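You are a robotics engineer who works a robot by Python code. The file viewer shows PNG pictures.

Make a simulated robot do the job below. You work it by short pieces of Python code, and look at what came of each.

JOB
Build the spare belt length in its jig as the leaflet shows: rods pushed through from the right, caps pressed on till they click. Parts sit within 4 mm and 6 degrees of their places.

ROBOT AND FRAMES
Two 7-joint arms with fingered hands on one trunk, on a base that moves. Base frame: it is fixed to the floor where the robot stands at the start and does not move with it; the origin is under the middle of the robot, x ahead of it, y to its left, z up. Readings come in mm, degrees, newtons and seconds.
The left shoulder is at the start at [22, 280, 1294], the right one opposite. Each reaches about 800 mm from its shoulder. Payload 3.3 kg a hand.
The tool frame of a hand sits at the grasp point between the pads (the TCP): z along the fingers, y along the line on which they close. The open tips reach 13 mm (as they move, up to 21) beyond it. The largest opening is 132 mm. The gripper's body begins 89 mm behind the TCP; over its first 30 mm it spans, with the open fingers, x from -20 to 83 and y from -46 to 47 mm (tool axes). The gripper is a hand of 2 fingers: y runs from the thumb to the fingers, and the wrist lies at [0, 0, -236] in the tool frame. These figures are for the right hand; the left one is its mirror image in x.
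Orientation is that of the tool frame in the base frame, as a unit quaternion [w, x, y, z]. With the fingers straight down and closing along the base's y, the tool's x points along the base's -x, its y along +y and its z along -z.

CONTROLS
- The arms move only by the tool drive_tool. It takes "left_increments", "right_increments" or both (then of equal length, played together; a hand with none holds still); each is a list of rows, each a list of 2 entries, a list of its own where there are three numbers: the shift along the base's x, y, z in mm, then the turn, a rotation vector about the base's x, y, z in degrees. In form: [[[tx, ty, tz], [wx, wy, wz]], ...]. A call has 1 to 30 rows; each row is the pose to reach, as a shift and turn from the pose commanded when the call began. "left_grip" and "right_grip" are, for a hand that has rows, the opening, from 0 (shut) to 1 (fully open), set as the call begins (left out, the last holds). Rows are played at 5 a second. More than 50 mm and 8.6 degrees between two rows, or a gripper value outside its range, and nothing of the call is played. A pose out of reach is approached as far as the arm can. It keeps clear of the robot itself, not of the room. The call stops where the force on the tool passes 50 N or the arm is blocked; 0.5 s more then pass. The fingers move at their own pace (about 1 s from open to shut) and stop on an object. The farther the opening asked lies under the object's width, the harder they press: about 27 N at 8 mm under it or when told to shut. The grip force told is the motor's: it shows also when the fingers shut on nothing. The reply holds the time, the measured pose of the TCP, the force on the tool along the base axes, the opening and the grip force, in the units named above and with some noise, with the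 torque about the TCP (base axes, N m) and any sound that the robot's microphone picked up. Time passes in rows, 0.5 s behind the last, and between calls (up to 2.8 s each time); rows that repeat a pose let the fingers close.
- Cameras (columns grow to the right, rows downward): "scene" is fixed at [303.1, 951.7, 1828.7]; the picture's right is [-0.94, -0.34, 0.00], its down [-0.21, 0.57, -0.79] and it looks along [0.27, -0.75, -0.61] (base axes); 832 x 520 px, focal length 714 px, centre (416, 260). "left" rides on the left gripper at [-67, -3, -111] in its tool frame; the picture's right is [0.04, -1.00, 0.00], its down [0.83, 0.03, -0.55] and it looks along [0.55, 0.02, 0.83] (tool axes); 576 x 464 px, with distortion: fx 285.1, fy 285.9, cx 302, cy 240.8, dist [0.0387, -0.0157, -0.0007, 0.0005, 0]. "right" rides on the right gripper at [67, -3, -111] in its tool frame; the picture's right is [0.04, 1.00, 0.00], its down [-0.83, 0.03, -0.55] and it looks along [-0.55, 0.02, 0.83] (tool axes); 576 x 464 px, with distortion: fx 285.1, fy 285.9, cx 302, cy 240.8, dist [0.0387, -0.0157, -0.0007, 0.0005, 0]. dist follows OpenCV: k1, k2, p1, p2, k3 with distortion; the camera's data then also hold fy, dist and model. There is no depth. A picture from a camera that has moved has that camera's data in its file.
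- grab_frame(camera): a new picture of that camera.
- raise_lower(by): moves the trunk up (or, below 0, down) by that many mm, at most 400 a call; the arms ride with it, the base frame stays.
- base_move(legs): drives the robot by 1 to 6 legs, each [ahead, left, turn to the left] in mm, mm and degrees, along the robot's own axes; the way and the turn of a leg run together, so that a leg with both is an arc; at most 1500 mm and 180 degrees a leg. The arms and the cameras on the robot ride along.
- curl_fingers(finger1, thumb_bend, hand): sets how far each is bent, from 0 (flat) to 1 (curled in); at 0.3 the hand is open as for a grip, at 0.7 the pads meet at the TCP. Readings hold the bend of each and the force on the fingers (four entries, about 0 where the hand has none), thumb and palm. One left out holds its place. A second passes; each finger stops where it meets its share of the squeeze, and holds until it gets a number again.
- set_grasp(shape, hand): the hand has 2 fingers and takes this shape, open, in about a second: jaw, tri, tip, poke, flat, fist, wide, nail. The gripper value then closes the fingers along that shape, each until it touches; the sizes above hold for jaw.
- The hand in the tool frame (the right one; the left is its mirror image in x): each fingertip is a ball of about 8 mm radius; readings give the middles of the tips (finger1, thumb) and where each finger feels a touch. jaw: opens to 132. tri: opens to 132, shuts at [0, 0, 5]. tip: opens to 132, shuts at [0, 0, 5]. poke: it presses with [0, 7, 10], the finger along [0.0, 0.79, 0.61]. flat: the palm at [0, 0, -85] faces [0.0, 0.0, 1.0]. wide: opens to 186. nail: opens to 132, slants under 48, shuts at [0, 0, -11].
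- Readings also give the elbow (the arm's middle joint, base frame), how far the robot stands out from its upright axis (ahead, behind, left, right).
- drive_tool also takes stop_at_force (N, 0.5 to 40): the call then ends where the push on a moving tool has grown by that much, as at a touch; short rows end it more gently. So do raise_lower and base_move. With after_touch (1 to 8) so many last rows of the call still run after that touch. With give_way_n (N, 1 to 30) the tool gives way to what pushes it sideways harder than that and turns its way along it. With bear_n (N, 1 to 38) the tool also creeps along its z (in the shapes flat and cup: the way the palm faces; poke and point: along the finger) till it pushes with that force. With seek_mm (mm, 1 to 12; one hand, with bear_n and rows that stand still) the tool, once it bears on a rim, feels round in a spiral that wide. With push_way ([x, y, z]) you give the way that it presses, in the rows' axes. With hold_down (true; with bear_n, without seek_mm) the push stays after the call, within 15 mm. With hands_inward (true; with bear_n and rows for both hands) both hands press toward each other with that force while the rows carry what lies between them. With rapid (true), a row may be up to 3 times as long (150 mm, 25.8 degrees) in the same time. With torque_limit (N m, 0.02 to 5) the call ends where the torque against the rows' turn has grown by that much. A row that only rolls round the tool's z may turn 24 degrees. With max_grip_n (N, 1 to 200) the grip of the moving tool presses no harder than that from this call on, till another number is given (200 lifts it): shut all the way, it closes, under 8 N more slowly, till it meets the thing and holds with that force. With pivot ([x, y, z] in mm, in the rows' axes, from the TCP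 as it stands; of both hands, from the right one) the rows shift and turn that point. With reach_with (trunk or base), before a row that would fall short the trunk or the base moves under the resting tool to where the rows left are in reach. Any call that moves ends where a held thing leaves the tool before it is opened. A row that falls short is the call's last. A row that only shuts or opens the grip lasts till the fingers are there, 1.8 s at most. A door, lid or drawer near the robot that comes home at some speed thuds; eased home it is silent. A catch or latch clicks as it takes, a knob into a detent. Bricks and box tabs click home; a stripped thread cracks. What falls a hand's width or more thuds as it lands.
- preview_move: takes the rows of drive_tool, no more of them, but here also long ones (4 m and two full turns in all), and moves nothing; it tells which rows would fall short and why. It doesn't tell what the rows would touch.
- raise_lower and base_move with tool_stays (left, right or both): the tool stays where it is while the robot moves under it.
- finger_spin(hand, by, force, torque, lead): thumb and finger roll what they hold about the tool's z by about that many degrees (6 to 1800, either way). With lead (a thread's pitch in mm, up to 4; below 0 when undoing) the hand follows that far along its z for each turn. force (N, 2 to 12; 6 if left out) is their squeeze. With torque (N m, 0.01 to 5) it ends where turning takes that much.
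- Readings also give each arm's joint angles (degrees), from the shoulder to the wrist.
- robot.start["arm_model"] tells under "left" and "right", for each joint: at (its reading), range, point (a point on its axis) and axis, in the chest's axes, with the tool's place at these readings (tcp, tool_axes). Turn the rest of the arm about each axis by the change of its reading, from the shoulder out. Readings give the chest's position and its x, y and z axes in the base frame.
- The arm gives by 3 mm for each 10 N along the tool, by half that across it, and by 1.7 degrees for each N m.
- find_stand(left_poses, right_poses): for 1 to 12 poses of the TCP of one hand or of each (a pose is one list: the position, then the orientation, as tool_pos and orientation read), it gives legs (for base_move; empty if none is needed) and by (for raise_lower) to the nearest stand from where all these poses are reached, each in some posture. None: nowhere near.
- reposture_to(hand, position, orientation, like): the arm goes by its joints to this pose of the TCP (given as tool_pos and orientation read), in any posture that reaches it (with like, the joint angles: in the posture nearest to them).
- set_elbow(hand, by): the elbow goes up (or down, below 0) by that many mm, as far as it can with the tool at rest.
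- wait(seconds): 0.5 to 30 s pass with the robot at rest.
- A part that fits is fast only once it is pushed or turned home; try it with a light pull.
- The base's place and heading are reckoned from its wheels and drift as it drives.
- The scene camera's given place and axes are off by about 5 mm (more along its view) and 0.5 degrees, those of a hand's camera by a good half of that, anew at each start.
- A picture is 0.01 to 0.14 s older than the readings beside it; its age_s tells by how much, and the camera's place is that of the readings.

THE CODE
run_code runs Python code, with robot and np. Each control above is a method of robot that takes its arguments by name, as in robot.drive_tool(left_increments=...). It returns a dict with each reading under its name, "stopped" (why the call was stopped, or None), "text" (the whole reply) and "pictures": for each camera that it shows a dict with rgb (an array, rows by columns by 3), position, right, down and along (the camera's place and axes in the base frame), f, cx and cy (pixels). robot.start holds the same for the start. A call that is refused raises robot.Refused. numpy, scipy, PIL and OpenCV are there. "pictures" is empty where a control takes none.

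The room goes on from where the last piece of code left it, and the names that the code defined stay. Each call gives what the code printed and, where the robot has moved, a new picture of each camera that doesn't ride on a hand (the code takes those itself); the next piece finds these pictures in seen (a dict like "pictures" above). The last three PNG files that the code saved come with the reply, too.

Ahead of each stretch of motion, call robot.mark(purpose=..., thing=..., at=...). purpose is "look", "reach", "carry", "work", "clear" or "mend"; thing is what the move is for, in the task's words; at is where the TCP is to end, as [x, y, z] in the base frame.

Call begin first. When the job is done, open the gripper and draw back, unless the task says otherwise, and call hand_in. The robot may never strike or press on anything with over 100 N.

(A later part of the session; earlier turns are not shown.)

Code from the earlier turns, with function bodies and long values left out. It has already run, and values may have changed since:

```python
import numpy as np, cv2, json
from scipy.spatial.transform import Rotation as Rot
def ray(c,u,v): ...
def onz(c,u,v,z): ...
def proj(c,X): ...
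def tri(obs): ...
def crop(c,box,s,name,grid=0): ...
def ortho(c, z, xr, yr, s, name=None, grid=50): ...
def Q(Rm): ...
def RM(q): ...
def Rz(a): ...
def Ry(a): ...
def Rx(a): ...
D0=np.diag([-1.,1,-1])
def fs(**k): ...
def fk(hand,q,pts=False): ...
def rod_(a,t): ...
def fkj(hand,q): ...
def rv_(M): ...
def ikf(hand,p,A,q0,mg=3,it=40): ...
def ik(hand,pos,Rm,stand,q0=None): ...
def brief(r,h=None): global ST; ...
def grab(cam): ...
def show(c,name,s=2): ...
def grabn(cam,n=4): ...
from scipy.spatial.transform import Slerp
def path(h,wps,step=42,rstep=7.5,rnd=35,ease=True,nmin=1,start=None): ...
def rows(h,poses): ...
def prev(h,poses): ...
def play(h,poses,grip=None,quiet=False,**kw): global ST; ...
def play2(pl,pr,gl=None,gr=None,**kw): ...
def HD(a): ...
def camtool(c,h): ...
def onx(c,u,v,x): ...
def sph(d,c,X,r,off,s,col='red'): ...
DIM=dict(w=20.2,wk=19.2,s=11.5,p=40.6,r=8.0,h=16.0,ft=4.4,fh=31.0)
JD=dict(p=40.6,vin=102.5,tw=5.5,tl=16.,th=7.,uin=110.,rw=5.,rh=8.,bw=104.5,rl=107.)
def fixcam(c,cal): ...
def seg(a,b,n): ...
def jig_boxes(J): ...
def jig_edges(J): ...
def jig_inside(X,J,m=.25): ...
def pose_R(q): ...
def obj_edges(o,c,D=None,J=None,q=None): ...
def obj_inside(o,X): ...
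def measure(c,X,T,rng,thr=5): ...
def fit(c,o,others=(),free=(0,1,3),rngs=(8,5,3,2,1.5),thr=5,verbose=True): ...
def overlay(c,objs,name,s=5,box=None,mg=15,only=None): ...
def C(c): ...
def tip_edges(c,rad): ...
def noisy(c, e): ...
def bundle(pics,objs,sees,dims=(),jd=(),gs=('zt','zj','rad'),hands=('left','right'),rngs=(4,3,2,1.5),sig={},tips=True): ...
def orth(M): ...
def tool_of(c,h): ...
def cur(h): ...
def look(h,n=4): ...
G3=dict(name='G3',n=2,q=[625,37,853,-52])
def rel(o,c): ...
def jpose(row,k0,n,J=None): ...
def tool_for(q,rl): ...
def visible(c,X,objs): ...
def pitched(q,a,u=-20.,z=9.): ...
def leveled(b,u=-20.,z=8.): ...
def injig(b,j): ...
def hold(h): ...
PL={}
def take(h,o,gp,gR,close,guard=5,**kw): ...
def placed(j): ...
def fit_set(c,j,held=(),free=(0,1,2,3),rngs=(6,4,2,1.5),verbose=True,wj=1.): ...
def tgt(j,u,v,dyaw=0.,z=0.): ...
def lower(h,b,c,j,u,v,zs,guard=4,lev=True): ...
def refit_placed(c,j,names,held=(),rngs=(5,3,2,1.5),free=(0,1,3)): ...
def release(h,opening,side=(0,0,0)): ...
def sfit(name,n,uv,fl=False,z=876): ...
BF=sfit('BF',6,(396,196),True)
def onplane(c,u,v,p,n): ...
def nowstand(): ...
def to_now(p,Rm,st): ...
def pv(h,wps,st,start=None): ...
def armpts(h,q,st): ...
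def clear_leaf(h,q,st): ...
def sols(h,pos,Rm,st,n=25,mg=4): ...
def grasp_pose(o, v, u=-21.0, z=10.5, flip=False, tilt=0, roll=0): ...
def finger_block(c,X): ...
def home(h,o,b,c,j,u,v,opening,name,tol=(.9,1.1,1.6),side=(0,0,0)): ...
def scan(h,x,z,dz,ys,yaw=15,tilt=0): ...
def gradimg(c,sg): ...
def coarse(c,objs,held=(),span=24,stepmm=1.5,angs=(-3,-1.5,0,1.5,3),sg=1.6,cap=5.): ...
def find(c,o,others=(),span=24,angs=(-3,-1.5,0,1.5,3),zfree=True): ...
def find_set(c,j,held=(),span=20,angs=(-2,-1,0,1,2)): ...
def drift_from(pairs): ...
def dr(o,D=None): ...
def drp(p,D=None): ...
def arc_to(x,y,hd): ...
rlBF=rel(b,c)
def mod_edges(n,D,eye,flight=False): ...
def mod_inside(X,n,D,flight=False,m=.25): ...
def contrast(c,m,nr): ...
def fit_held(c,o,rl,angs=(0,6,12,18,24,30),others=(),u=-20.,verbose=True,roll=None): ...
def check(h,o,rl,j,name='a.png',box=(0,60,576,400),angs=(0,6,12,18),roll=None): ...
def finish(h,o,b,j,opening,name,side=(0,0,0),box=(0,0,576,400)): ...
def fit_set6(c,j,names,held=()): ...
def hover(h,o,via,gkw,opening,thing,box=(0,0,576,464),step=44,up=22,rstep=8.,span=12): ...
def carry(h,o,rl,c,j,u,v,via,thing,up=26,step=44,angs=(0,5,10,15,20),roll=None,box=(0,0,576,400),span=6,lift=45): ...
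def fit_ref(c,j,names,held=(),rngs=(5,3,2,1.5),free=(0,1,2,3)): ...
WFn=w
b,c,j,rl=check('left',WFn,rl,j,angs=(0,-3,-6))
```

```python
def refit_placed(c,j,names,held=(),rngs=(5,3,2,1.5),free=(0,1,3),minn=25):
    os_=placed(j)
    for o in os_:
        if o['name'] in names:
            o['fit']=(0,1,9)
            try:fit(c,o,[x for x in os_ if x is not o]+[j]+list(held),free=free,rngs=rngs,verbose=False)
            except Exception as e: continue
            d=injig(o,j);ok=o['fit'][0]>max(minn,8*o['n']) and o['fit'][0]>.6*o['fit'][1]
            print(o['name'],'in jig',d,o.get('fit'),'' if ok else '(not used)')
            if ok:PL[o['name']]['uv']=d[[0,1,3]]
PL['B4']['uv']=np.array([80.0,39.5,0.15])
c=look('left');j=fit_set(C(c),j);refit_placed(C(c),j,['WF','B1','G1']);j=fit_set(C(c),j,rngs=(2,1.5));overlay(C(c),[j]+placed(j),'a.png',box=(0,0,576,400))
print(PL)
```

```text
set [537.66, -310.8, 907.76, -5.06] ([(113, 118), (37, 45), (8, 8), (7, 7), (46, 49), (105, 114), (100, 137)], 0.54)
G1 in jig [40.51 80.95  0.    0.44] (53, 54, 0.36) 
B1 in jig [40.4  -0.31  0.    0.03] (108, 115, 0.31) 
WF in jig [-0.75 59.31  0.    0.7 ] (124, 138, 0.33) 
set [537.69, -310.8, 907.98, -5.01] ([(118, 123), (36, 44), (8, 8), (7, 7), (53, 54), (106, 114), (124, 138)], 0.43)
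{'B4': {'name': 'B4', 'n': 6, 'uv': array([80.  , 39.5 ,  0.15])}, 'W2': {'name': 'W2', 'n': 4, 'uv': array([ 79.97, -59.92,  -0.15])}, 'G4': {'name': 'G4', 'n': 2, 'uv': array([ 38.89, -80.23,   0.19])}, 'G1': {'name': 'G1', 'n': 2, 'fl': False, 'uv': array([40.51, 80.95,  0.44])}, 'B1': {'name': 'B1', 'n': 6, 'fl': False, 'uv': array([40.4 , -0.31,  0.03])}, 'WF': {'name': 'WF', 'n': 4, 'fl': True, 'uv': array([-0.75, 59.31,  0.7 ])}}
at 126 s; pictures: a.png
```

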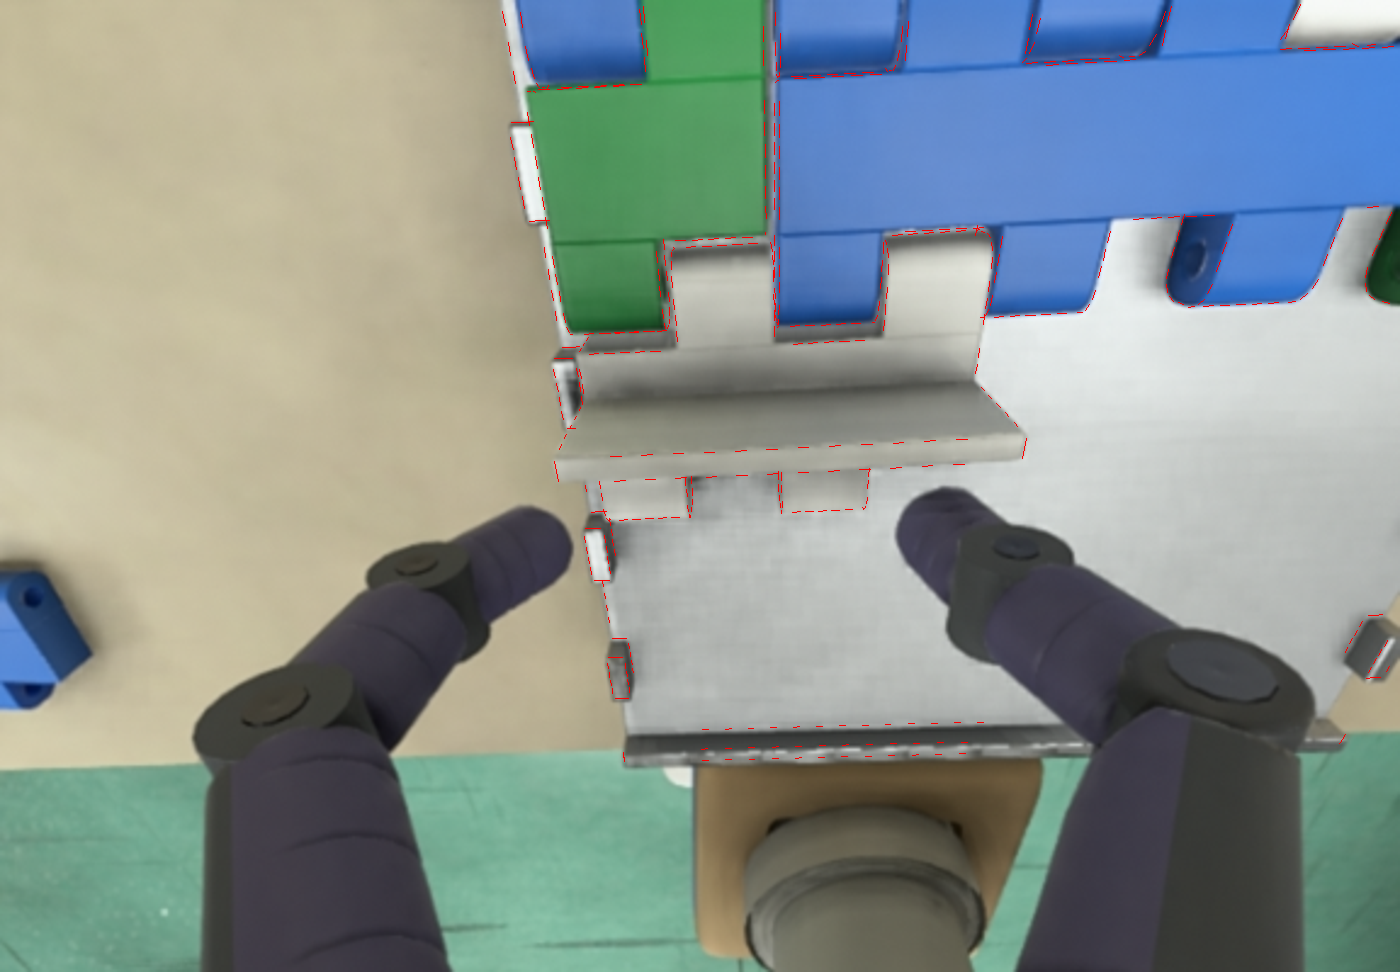

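```python
print(DIM,JD)
cr=look('right');bF=fit_held(cr,BF,rlBF,angs=(0,3,-3));rlBF=rel(bF,cr);overlay(C(cr),[bF],'a.png',box=(0,0,576,464));show(cr,'b.png',2)
tp,tR=tool_for(tgt(j,0,-44),rel(leveled(bF),cr));print(tp,Rot.from_matrix(tR@D0.T).as_euler('ZXY',degrees=True))
p0,R0_=cur('right')
pr=path('right',[(np.array([tp[0]+15,tp[1]-90,tp[2]+55]),tR),(tp+[0,0,48],tR),(tp+[0,0,34],tR)],rnd=35,step=40)+[(tp+[0,0,28],tR)]
print(len(pr),prev('right',pr+[(tp,tR)]).split('\n')[0])
G3n=dr(G3);gkG=dict(v=10,u=-21.,z=10.5)
gp,gR=grasp_pose(G3n,**gkG);p0,R0_=cur('left');sl=Slerp([0,1],Rot.from_matrix([R0_,gR]))
pl=path('left',[(p0+[0,25,32],R0_),(np.array([580,-60,975]),sl(.8).as_matrix()),(gp+[0,0,50],gR),(gp+[0,0,28],gR)],rnd=35,step=44,rstep=8)+[(gp+[0,0,22],gR)]
print(len(pl),prev('left',pl+[(gp,gR)]).split('\n')[0],gp)
```

```text
{'w': 20.0, 'wk': 18.9, 's': 11.25, 'p': 41.2, 'r': 7.9, 'h': 15.7, 'ft': np.float64(4.462896357279721), 'fh': np.float64(29.722127973474738), 'Lk': 27.7, 'rc': 5.6} {'p': 40.0, 'vin': 101.0, 'tw': 4.8, 'tl': 15.0, 'th': 8.5, 'uin': 109.3, 'rw': 5.0, 'rh': 8.0, 'bw': 105.5, 'rl': 106.0}
held [592.13, -703.77, 951.08, -8.54, -0.29, 12.88] (124, 129, 0.24)
[ 513.29 -341.96  925.87] [-5.13  0.02 -7.23]
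12 every row is in reach
12 every row is in reach [614.16  57.07 875.5 ]
at 126 s; pictures: scene, a.png, b.png
```

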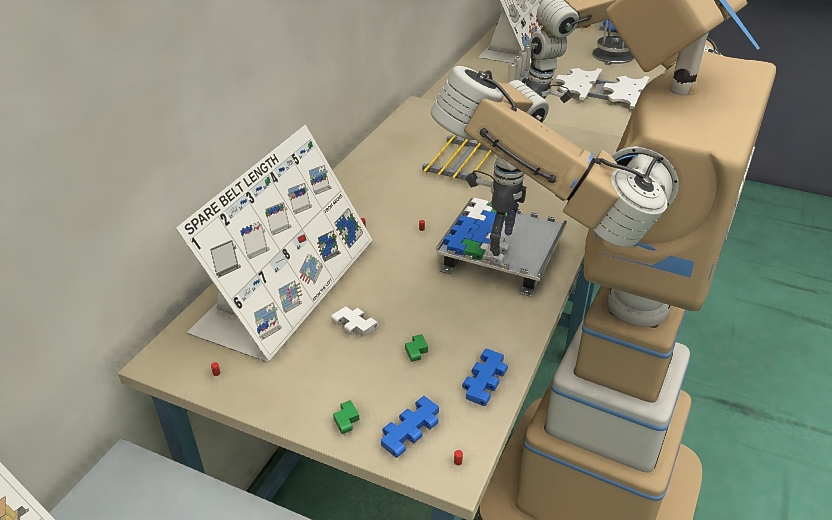

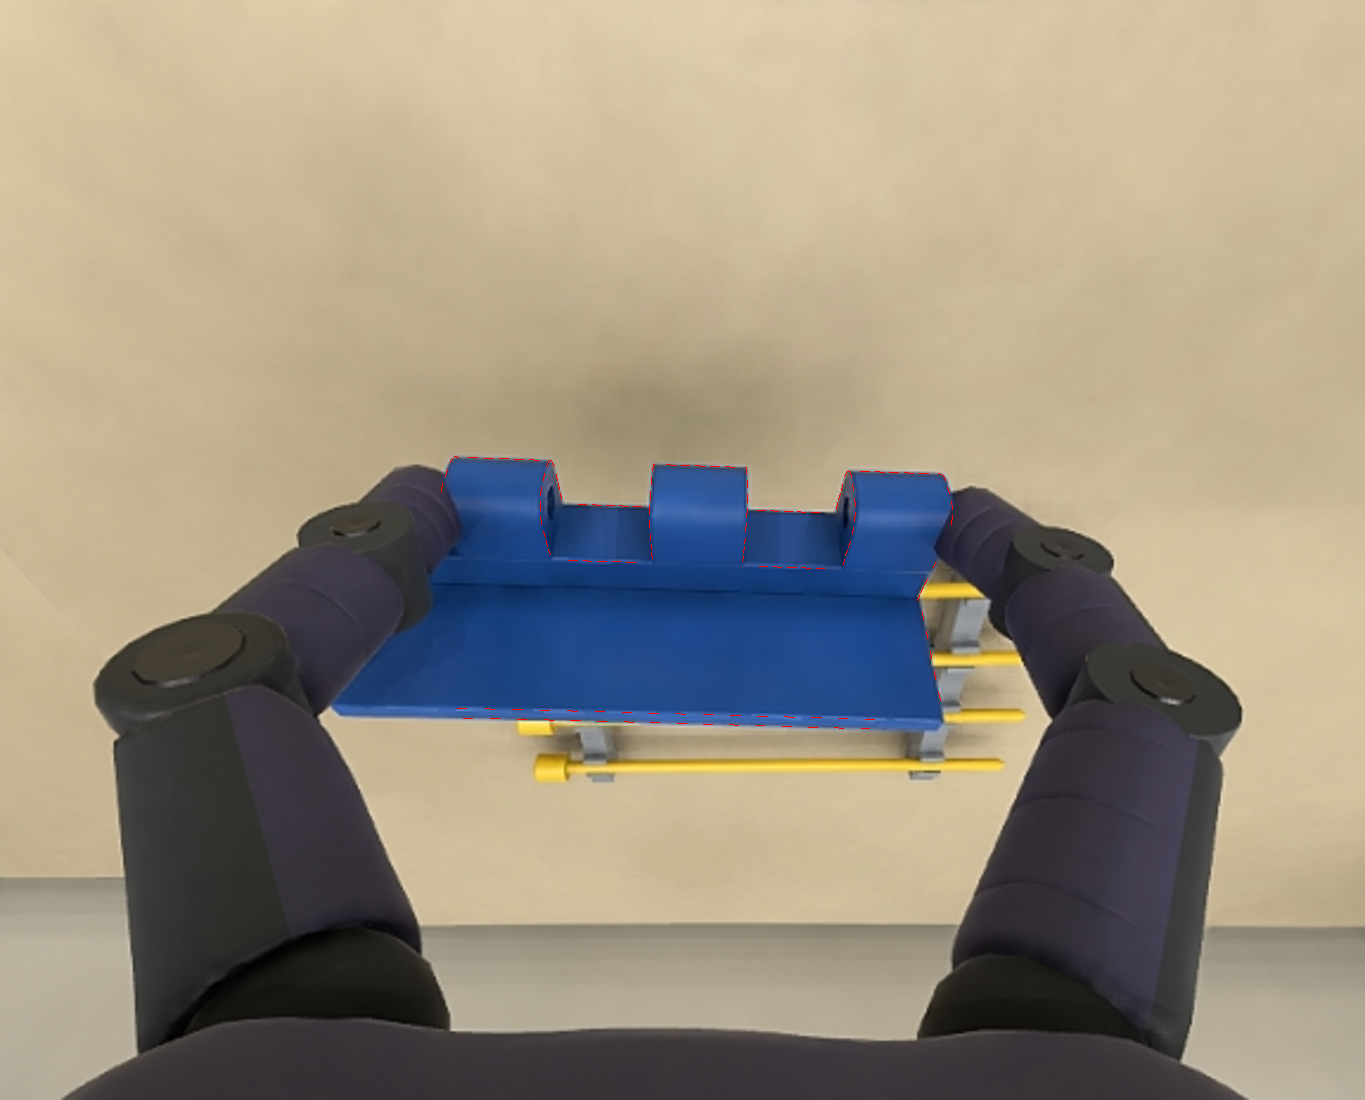

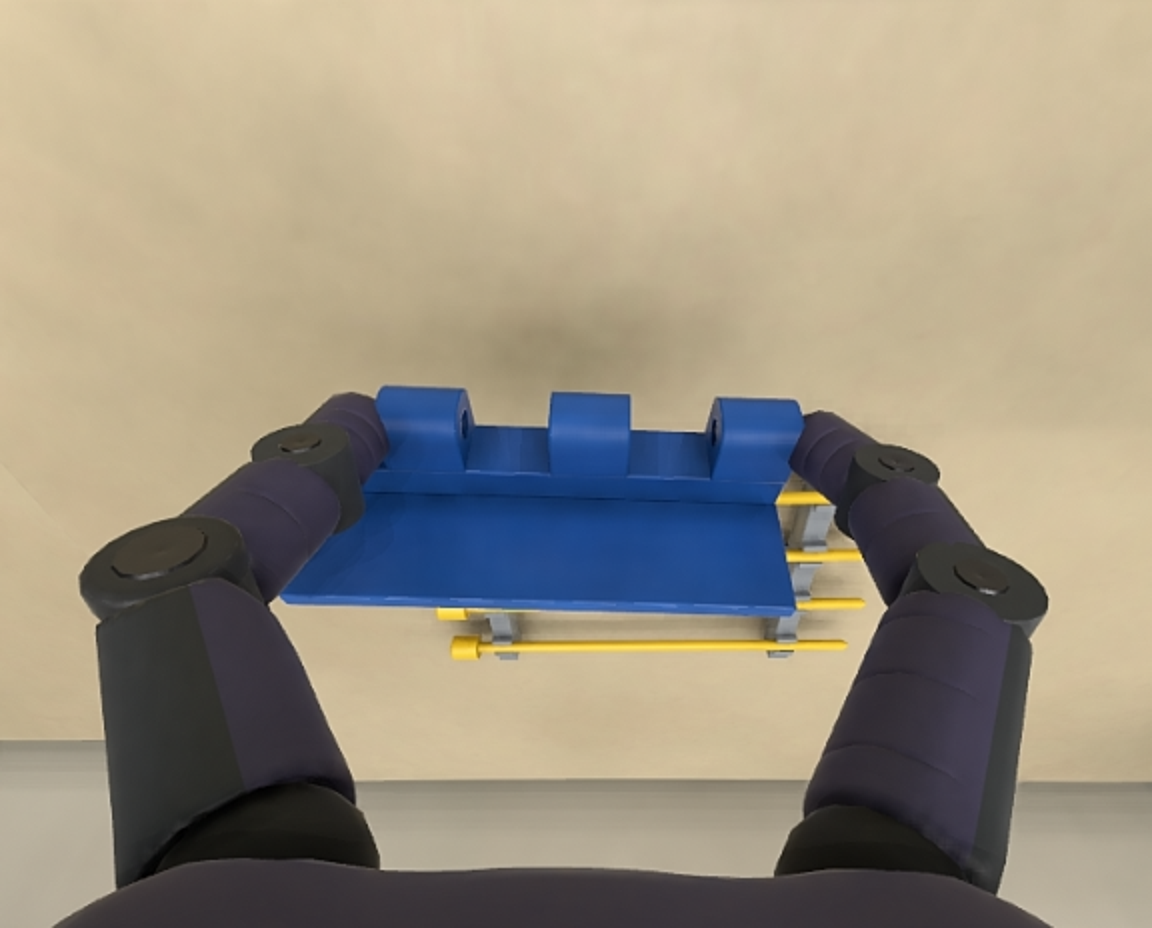

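```python
pr=path('right',[(np.array([tp[0]+15,tp[1]-90,tp[2]+58]),tR),(tp+[0,0,50],tR),(tp+[0,0,36],tR)],rnd=35,step=40)+[(tp+[0,0,30],tR)]
robot.mark(purpose='carry',thing='blue flight module',at=tp.tolist())
play2(pl,pr,gl=30/132)
cl=look('left');wG=find(C(cl),G3n,span=14);overlay(C(cl),[wG],'b.png',box=(0,0,576,464));print('left to go',grasp_pose(wG,**gkG)[0]-cur('left')[0])
c=look('right');b=fit_held(c,BF,rlBF,angs=(0,3,6));j=find_set(C(c),j,[b],span=8,angs=(-.7,0,.7));print('in jig',injig(leveled(b),j),'pitch',round(b['q'][5],1));rl=rel(b,c)
overlay(C(c),[b,j]+placed(j),'a.png',box=(0,0,576,464))
```

```text
stopped=None t=129.2 base=[230.1, -273.4, -8.5]
 left: pos=[611.6, 57.5, 898.2] q=[0.001, 0.441, 0.897, 0.001] F=[0.2, -0.7, -0.5] M=[0.03, -0.03, -0.02] w=30.4 gf=0.0 j=[113.0, 57.1, -128.9, 116.1, -66.8, 1.6, -168.4]
 right: pos=[515.7, -342.2, 957.1] q=[0.062, 0.046, 0.997, -0.002] F=[-0.8, -1.1, -0.3] M=[0.03, 0.02, -0.03] w=90.9 gf=20.4 j=[112.9, -7.6, -105.1, 111.3, -68.4, 7.2, 115.2]
G3 [616.47, 36.1, 858.6, -51.74] edges/vis/med (72, 73, 0.26)
left to go [  0.33   0.23 -23.91]
held [533.51, -353.91, 933.53, -5.4, -0.24, 16.02] (126, 129, 0.25)
set [539.2, -311.14, 909.67, -4.84] ([(89, 96), (47, 68), (52, 75), (0, 10), (0, 0), (4, 42), (89, 94)], 0.29)
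in jig [  0.92 -43.11  29.07  -0.56  -0.24   0.  ] pitch 16.0
at 129 s; pictures: scene, b.png, a.png
```

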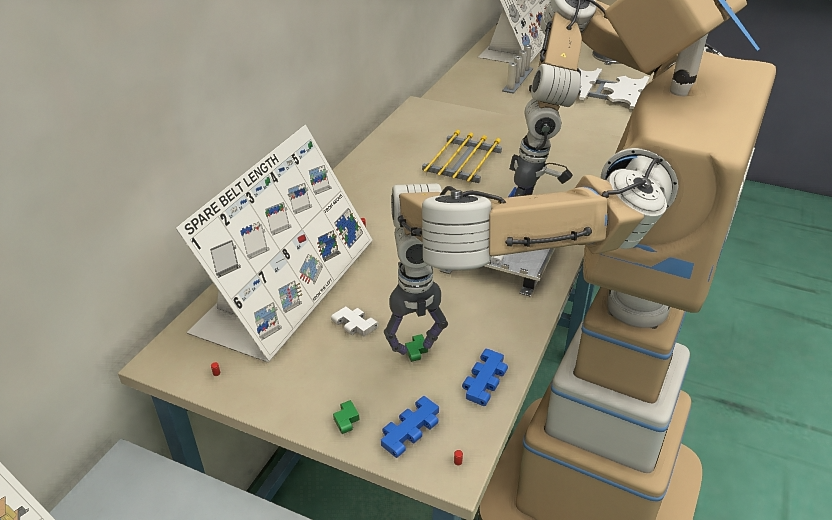

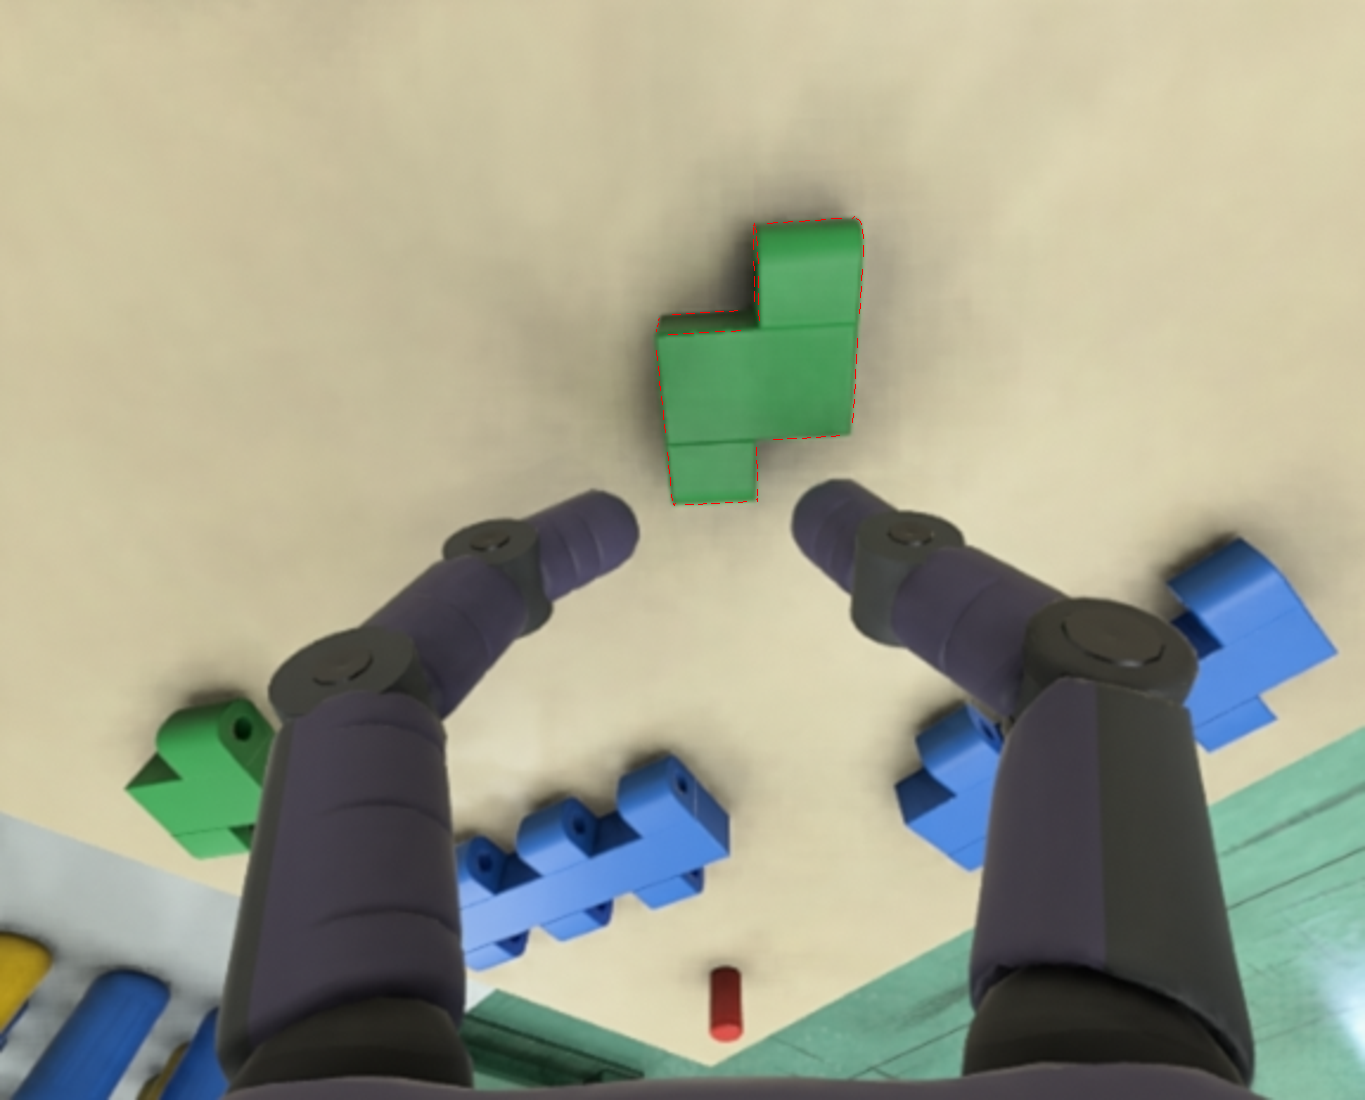

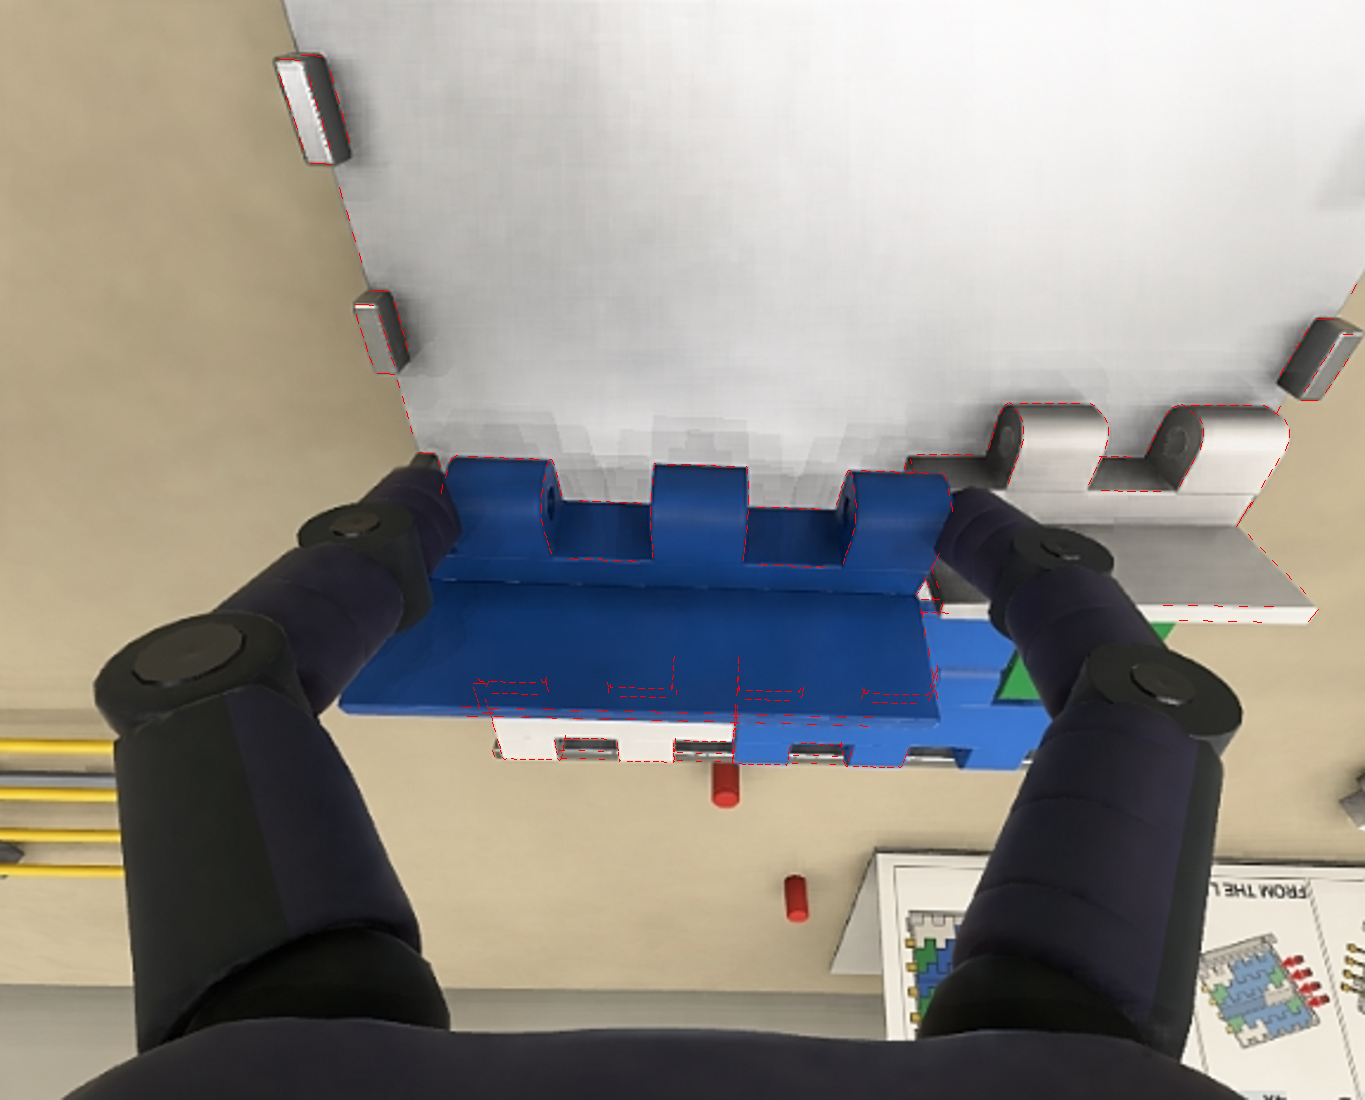

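```python
refit_placed(C(c),j,['WF'],held=[b])
r=lower('right',b,c,j,-0.2,-40.6,[28.7,28.2,28])
b,c,j,rl=check('right',BF,rl,j,angs=(0,3),box=(60,100,560,340));refit_placed(C(c),j,['WF'],held=[b])
```

```text
WF in jig [-0.62 59.43  0.    0.98] (90, 94, 0.21) 
step [ -1.04   2.32 -29.03]
stopped=None t=130.0 base=[230.1, -273.4, -8.5]
 right: pos=[514.5, -340.0, 954.3] q=[0.065, 0.04, 0.997, -0.001] F=[0.2, -0.4, -0.9] M=[-0.02, 0.0, -0.02] w=90.9 gf=20.6 j=[112.7, -7.9, -105.2, 111.7, -68.3, 6.4, 115.3]
held [531.74, -352.19, 931.98, -4.47, -0.01, 16.05] (122, 129, 0.25)
set [539.09, -311.97, 909.94, -4.76] ([(92, 99), (46, 68), (53, 77), (0, 10), (0, 0), (3, 39), (83, 84)], 0.25)
in jig [ -1.   -40.68  27.25   0.29  -0.01   0.  ] pitch 16.1
WF in jig [-0.64 59.38  0.    0.76] (82, 83, 0.25)
at 130 s; pictures: scene, a.png
```

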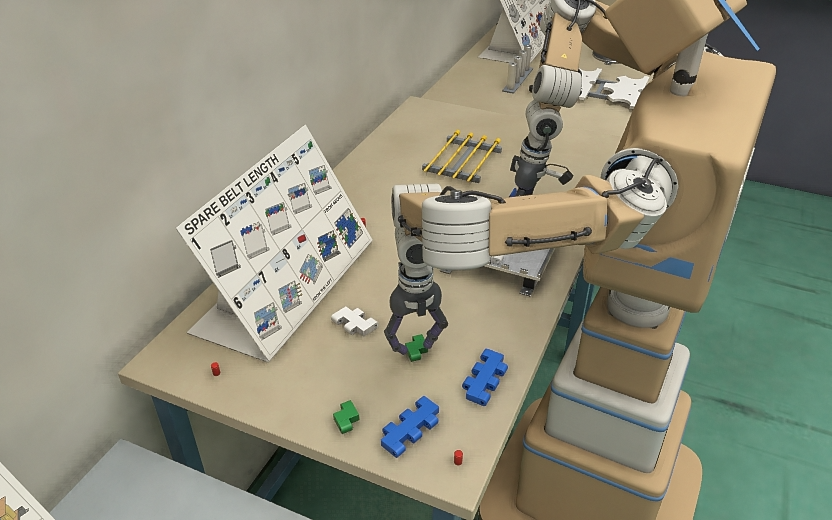

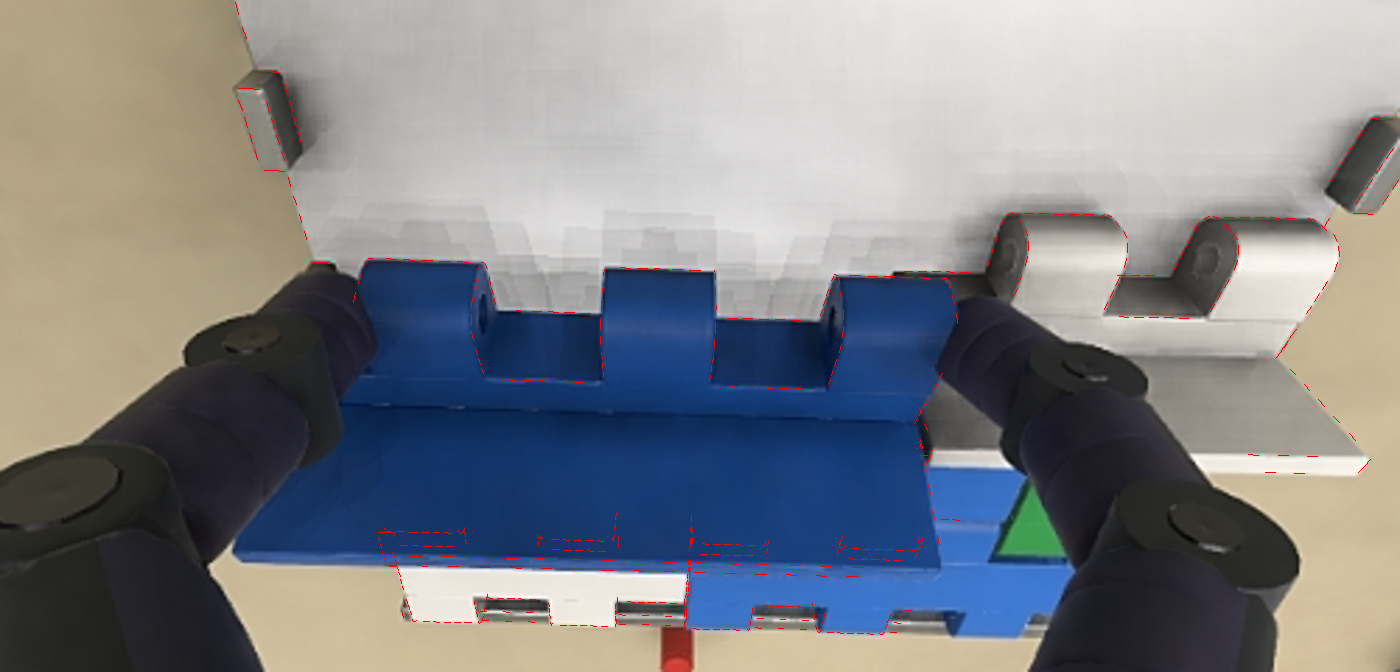

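```python
r=lower('right',b,c,j,-0.3,-40.2,[26,23,20,18,17.5],guard=3)
b,c,j,rl=check('right',BF,rl,j,angs=(0,-4,-8,-12),box=(60,100,560,340));refit_placed(C(c),j,['WF'],held=[b])
```

```text
step [  0.8    0.51 -27.25]
stopped=None t=131.4 base=[230.1, -273.4, -8.5]
 right: pos=[516.1, -338.4, 945.0] q=[0.064, 0.044, 0.997, -0.001] F=[0.3, 0.5, -0.9] M=[0.01, 0.0, -0.01] w=90.9 gf=20.7 j=[111.2, -8.7, -106.4, 110.6, -67.9, 5.1, 115.1]
held [533.98, -350.12, 920.83, -5.14, -0.23, 16.23] (116, 129, 0.26)
set [539.78, -310.63, 909.58, -4.92] ([(77, 79), (55, 60), (64, 66), (5, 7), (0, 0), (22, 35), (79, 82)], 0.31)
in jig [  0.64 -39.83  16.53  -0.22  -0.23   0.  ] pitch 16.2
WF in jig [-0.56 59.44  0.    0.61] (80, 82, 0.24)
at 131 s; pictures: scene, a.png
```

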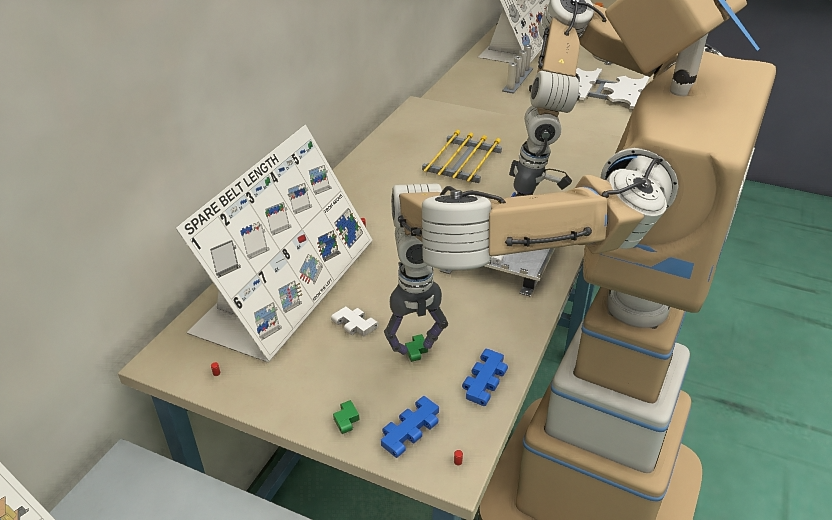

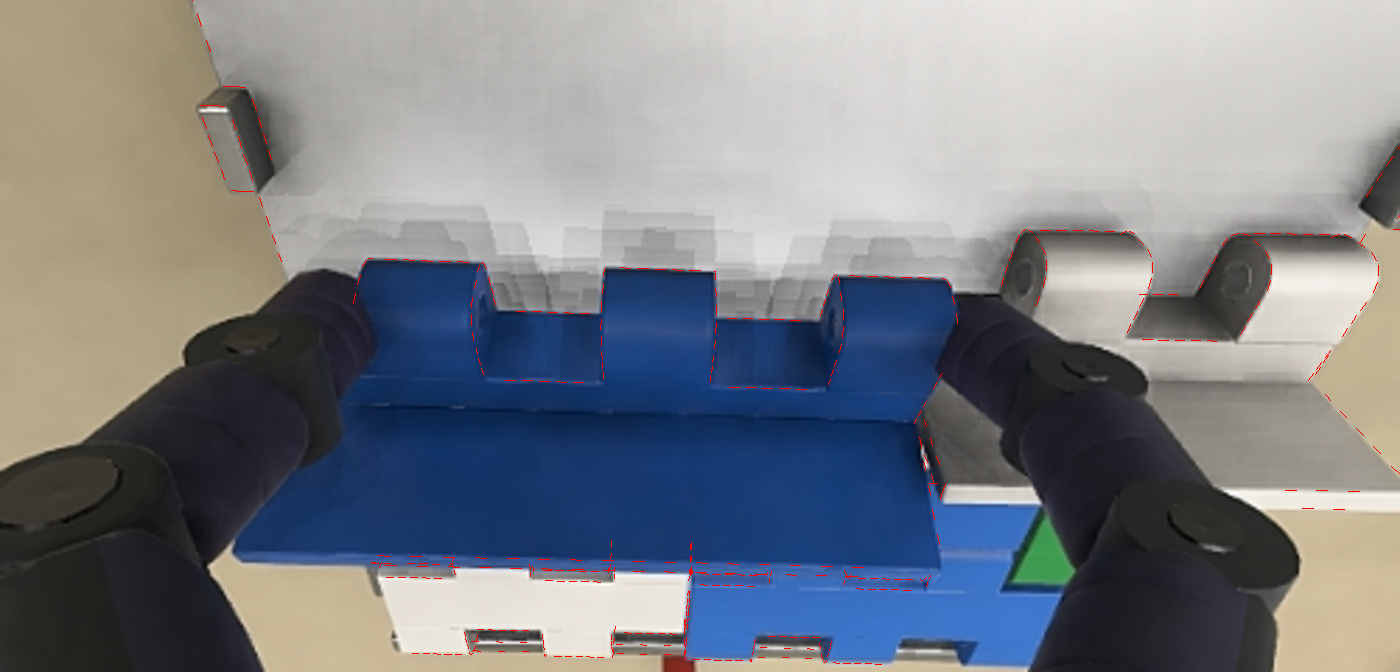

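```python
r=lower('right',b,c,j,0.1,-40.05,[14,11,8,5,2.5,1,0],guard=4)
b,c,j,rl=check('right',BF,rl,j,angs=(-16,-12,-8,-4,0),box=(60,100,560,340));refit_placed(C(c),j,['WF'],held=[b])
```

```text
step [ -0.61  -0.32 -16.49]
stopped=None t=133.0 base=[230.1, -273.4, -8.5]
 right: pos=[515.3, -339.3, 928.0] q=[0.061, 0.041, 0.997, 0.002] F=[-0.4, -0.7, -0.4] M=[-0.07, -0.01, 0.01] w=90.3 gf=19.1 j=[108.8, -8.7, -108.2, 110.2, -66.9, 2.7, 114.1]
held [536.97, -351.6, 911.14, -4.36, 0.32, 1.29] (115, 126, 0.21)
set [539.35, -311.51, 910.16, -4.88] ([(59, 63), (54, 54), (68, 68), (13, 14), (0, 0), (52, 56), (67, 69)], 0.28)
in jig [  1.22 -40.15   1.43   0.51   0.32   0.  ] pitch 1.3
WF in jig [-0.48 59.66  0.    0.73] (69, 72, 0.28)
at 133 s; pictures: scene, a.png
```

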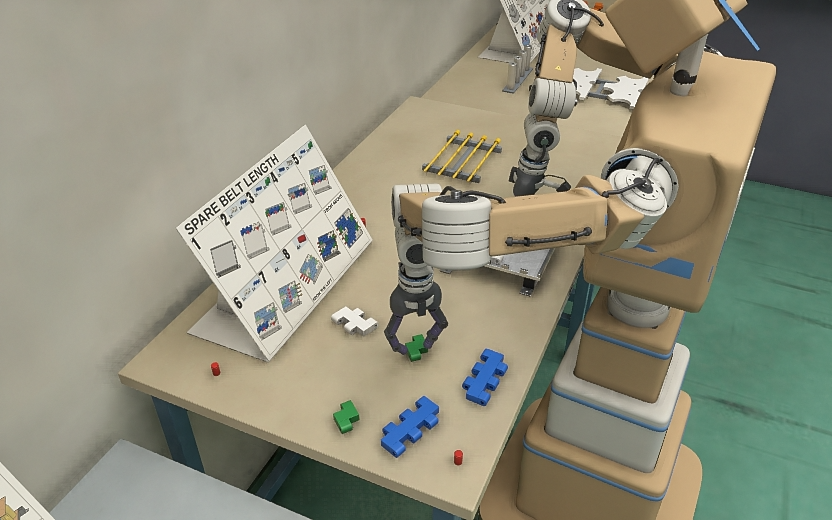

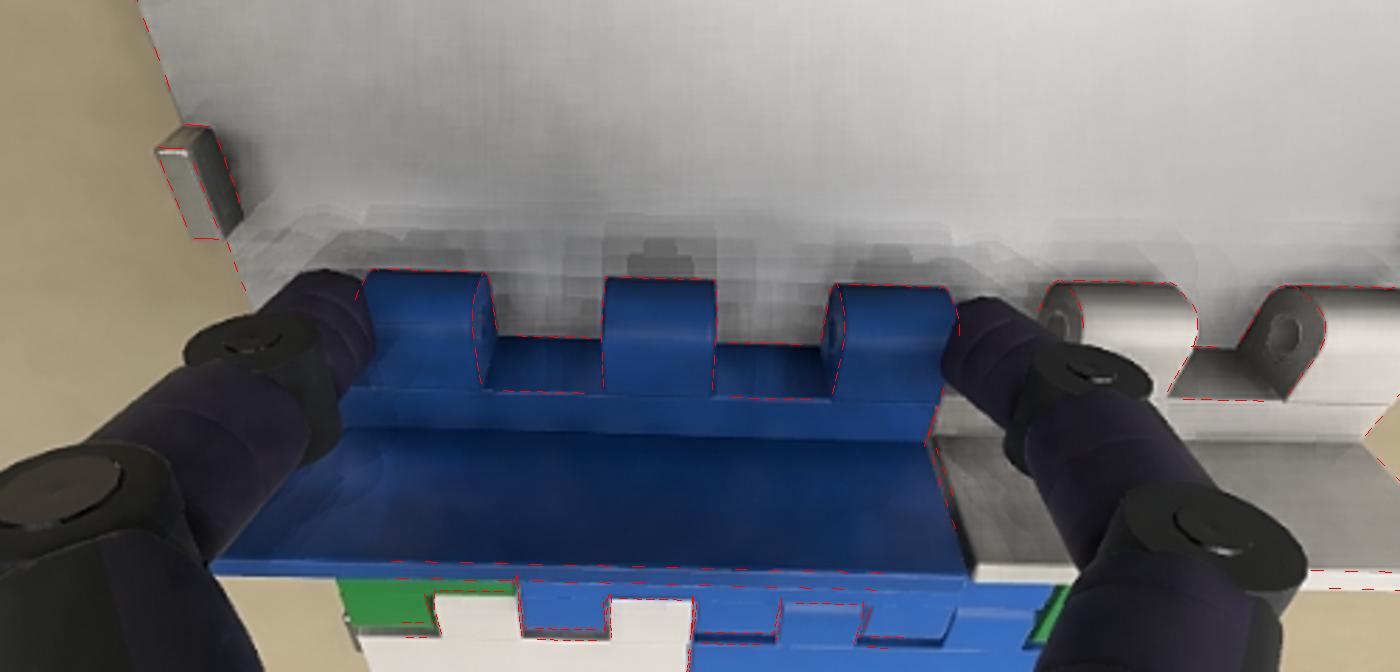

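```python
r=lower('right',b,c,j,0.0,-40.15,[0.6,-0.2,-0.2],guard=5)
b,c,j,rl=check('right',BF,rl,j,angs=(0,-2),box=(60,100,560,340));refit_placed(C(c),j,['WF'],held=[b])
```

```text
step [-1.1   0.39 -1.49]
stopped=None t=134.0 base=[230.1, -273.4, -8.5]
 right: pos=[513.0, -338.0, 927.3] q=[0.061, 0.046, 0.997, -0.001] F=[-0.4, 0.3, 0.1] M=[-0.09, -0.03, 0.02] w=90.3 gf=18.4 j=[108.6, -9.3, -108.2, 110.1, -67.2, 2.6, 115.0]
held [534.56, -350.4, 910.34, -4.64, -0.09, -0.38] (118, 125, 0.2)
set [538.52, -311.05, 909.83, -4.88] ([(61, 62), (56, 56), (68, 68), (12, 15), (0, 0), (53, 56), (63, 66)], 0.3)
in jig [ -0.65 -39.54   0.38   0.24  -0.09   0.  ] pitch -0.4
WF in jig [-0.43 59.78  0.    0.79] (63, 66, 0.24)
at 134 s; pictures: scene, a.png
```

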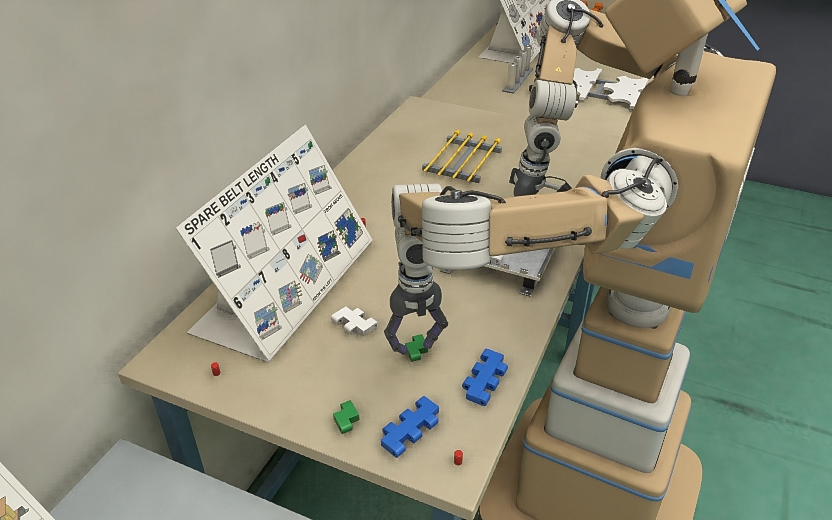

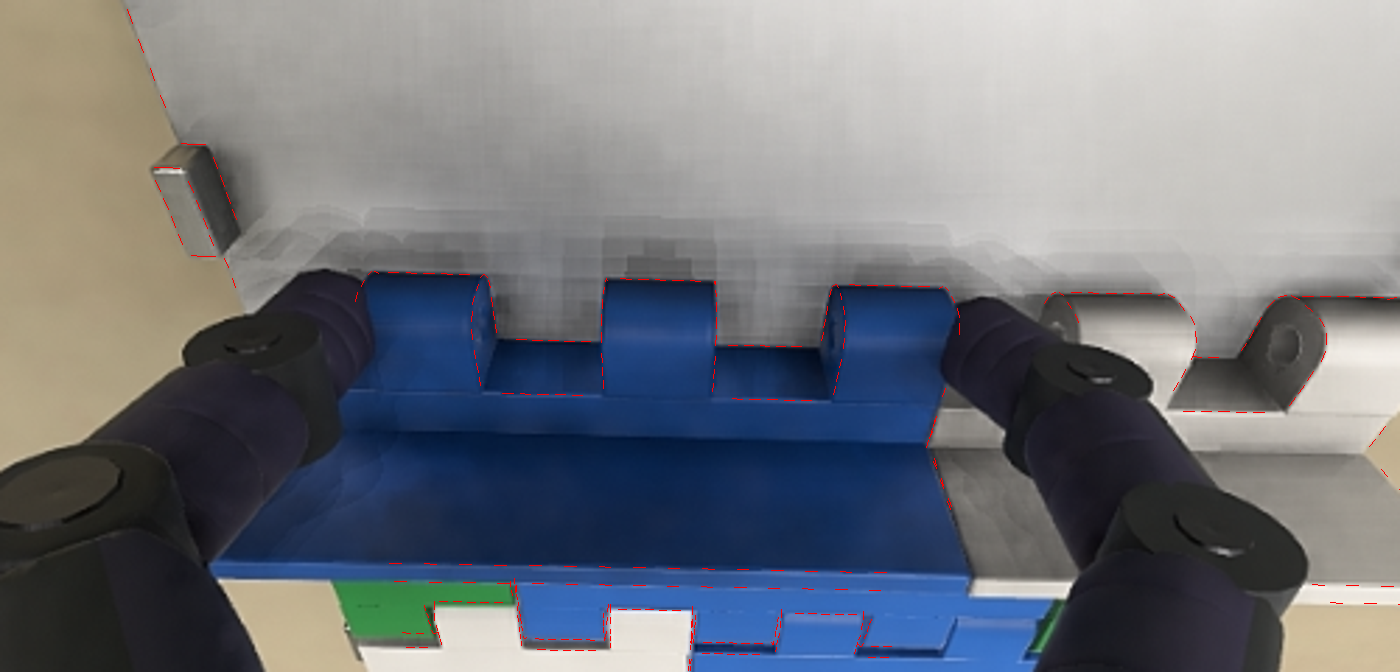

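```python
c,j=finish('right',BF,b,j,101,'BF',box=(0,0,576,400))
```

```text
stopped=None t=135.1 base=[230.1, -273.4, -8.5]
 right: pos=[513.0, -338.1, 927.1] q=[0.06, 0.046, 0.997, -0.001] F=[-0.6, 0.3, -0.1] M=[-0.01, -0.04, 0.02] w=100.3 gf=0.1 j=[108.6, -9.3, -108.3, 109.9, -67.2, 2.7, 114.9]
[0.1, 0.1, 0.0, 0.0, 0.0, 0.0]
stopped=None t=136.5 base=[230.1, -273.4, -8.5]
 right: pos=[514.9, -339.6, 955.8] q=[0.061, 0.046, 0.997, 0.0] F=[0.0, -0.2, 0.2] M=[-0.02, -0.01, -0.01] w=100.9 gf=0.1 j=[112.3, -7.6, -104.5, 111.4, -69.1, 6.8, 115.3]
set [537.86, -311.79, 908.05, -4.77] ([(103, 103), (75, 75), (90, 91), (26, 34), (0, 0), (69, 76), (90, 92), (149, 150)], 0.29)
B4 in jig [80.   39.82  0.    0.  ] (81, 81, 0.23) 
W2 in jig [ 80.32 -59.98   0.     0.06] (90, 91, 0.23) 
G4 in jig [ 41.59 -79.75   0.     1.67] (35, 36, 0.37) 
too few edges
G1 in jig [40.51 80.95  0.    0.44] (0, 1, 9) (not used)
B1 in jig [41.18 -0.48  0.    0.05] (79, 85, 0.27) 
WF in jig [-0.34 59.73  0.    0.68] (89, 91, 0.21) 
BF in jig [ -0.82 -39.48   0.     0.29] (148, 150, 0.21) 
set [537.89, -311.79, 908.01, -4.75] ([(102, 102), (87, 87), (88, 89), (35, 36), (0, 0), (78, 85), (89, 91), (148, 150)], 0.24)
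at 137 s; pictures: scene, a.png
```

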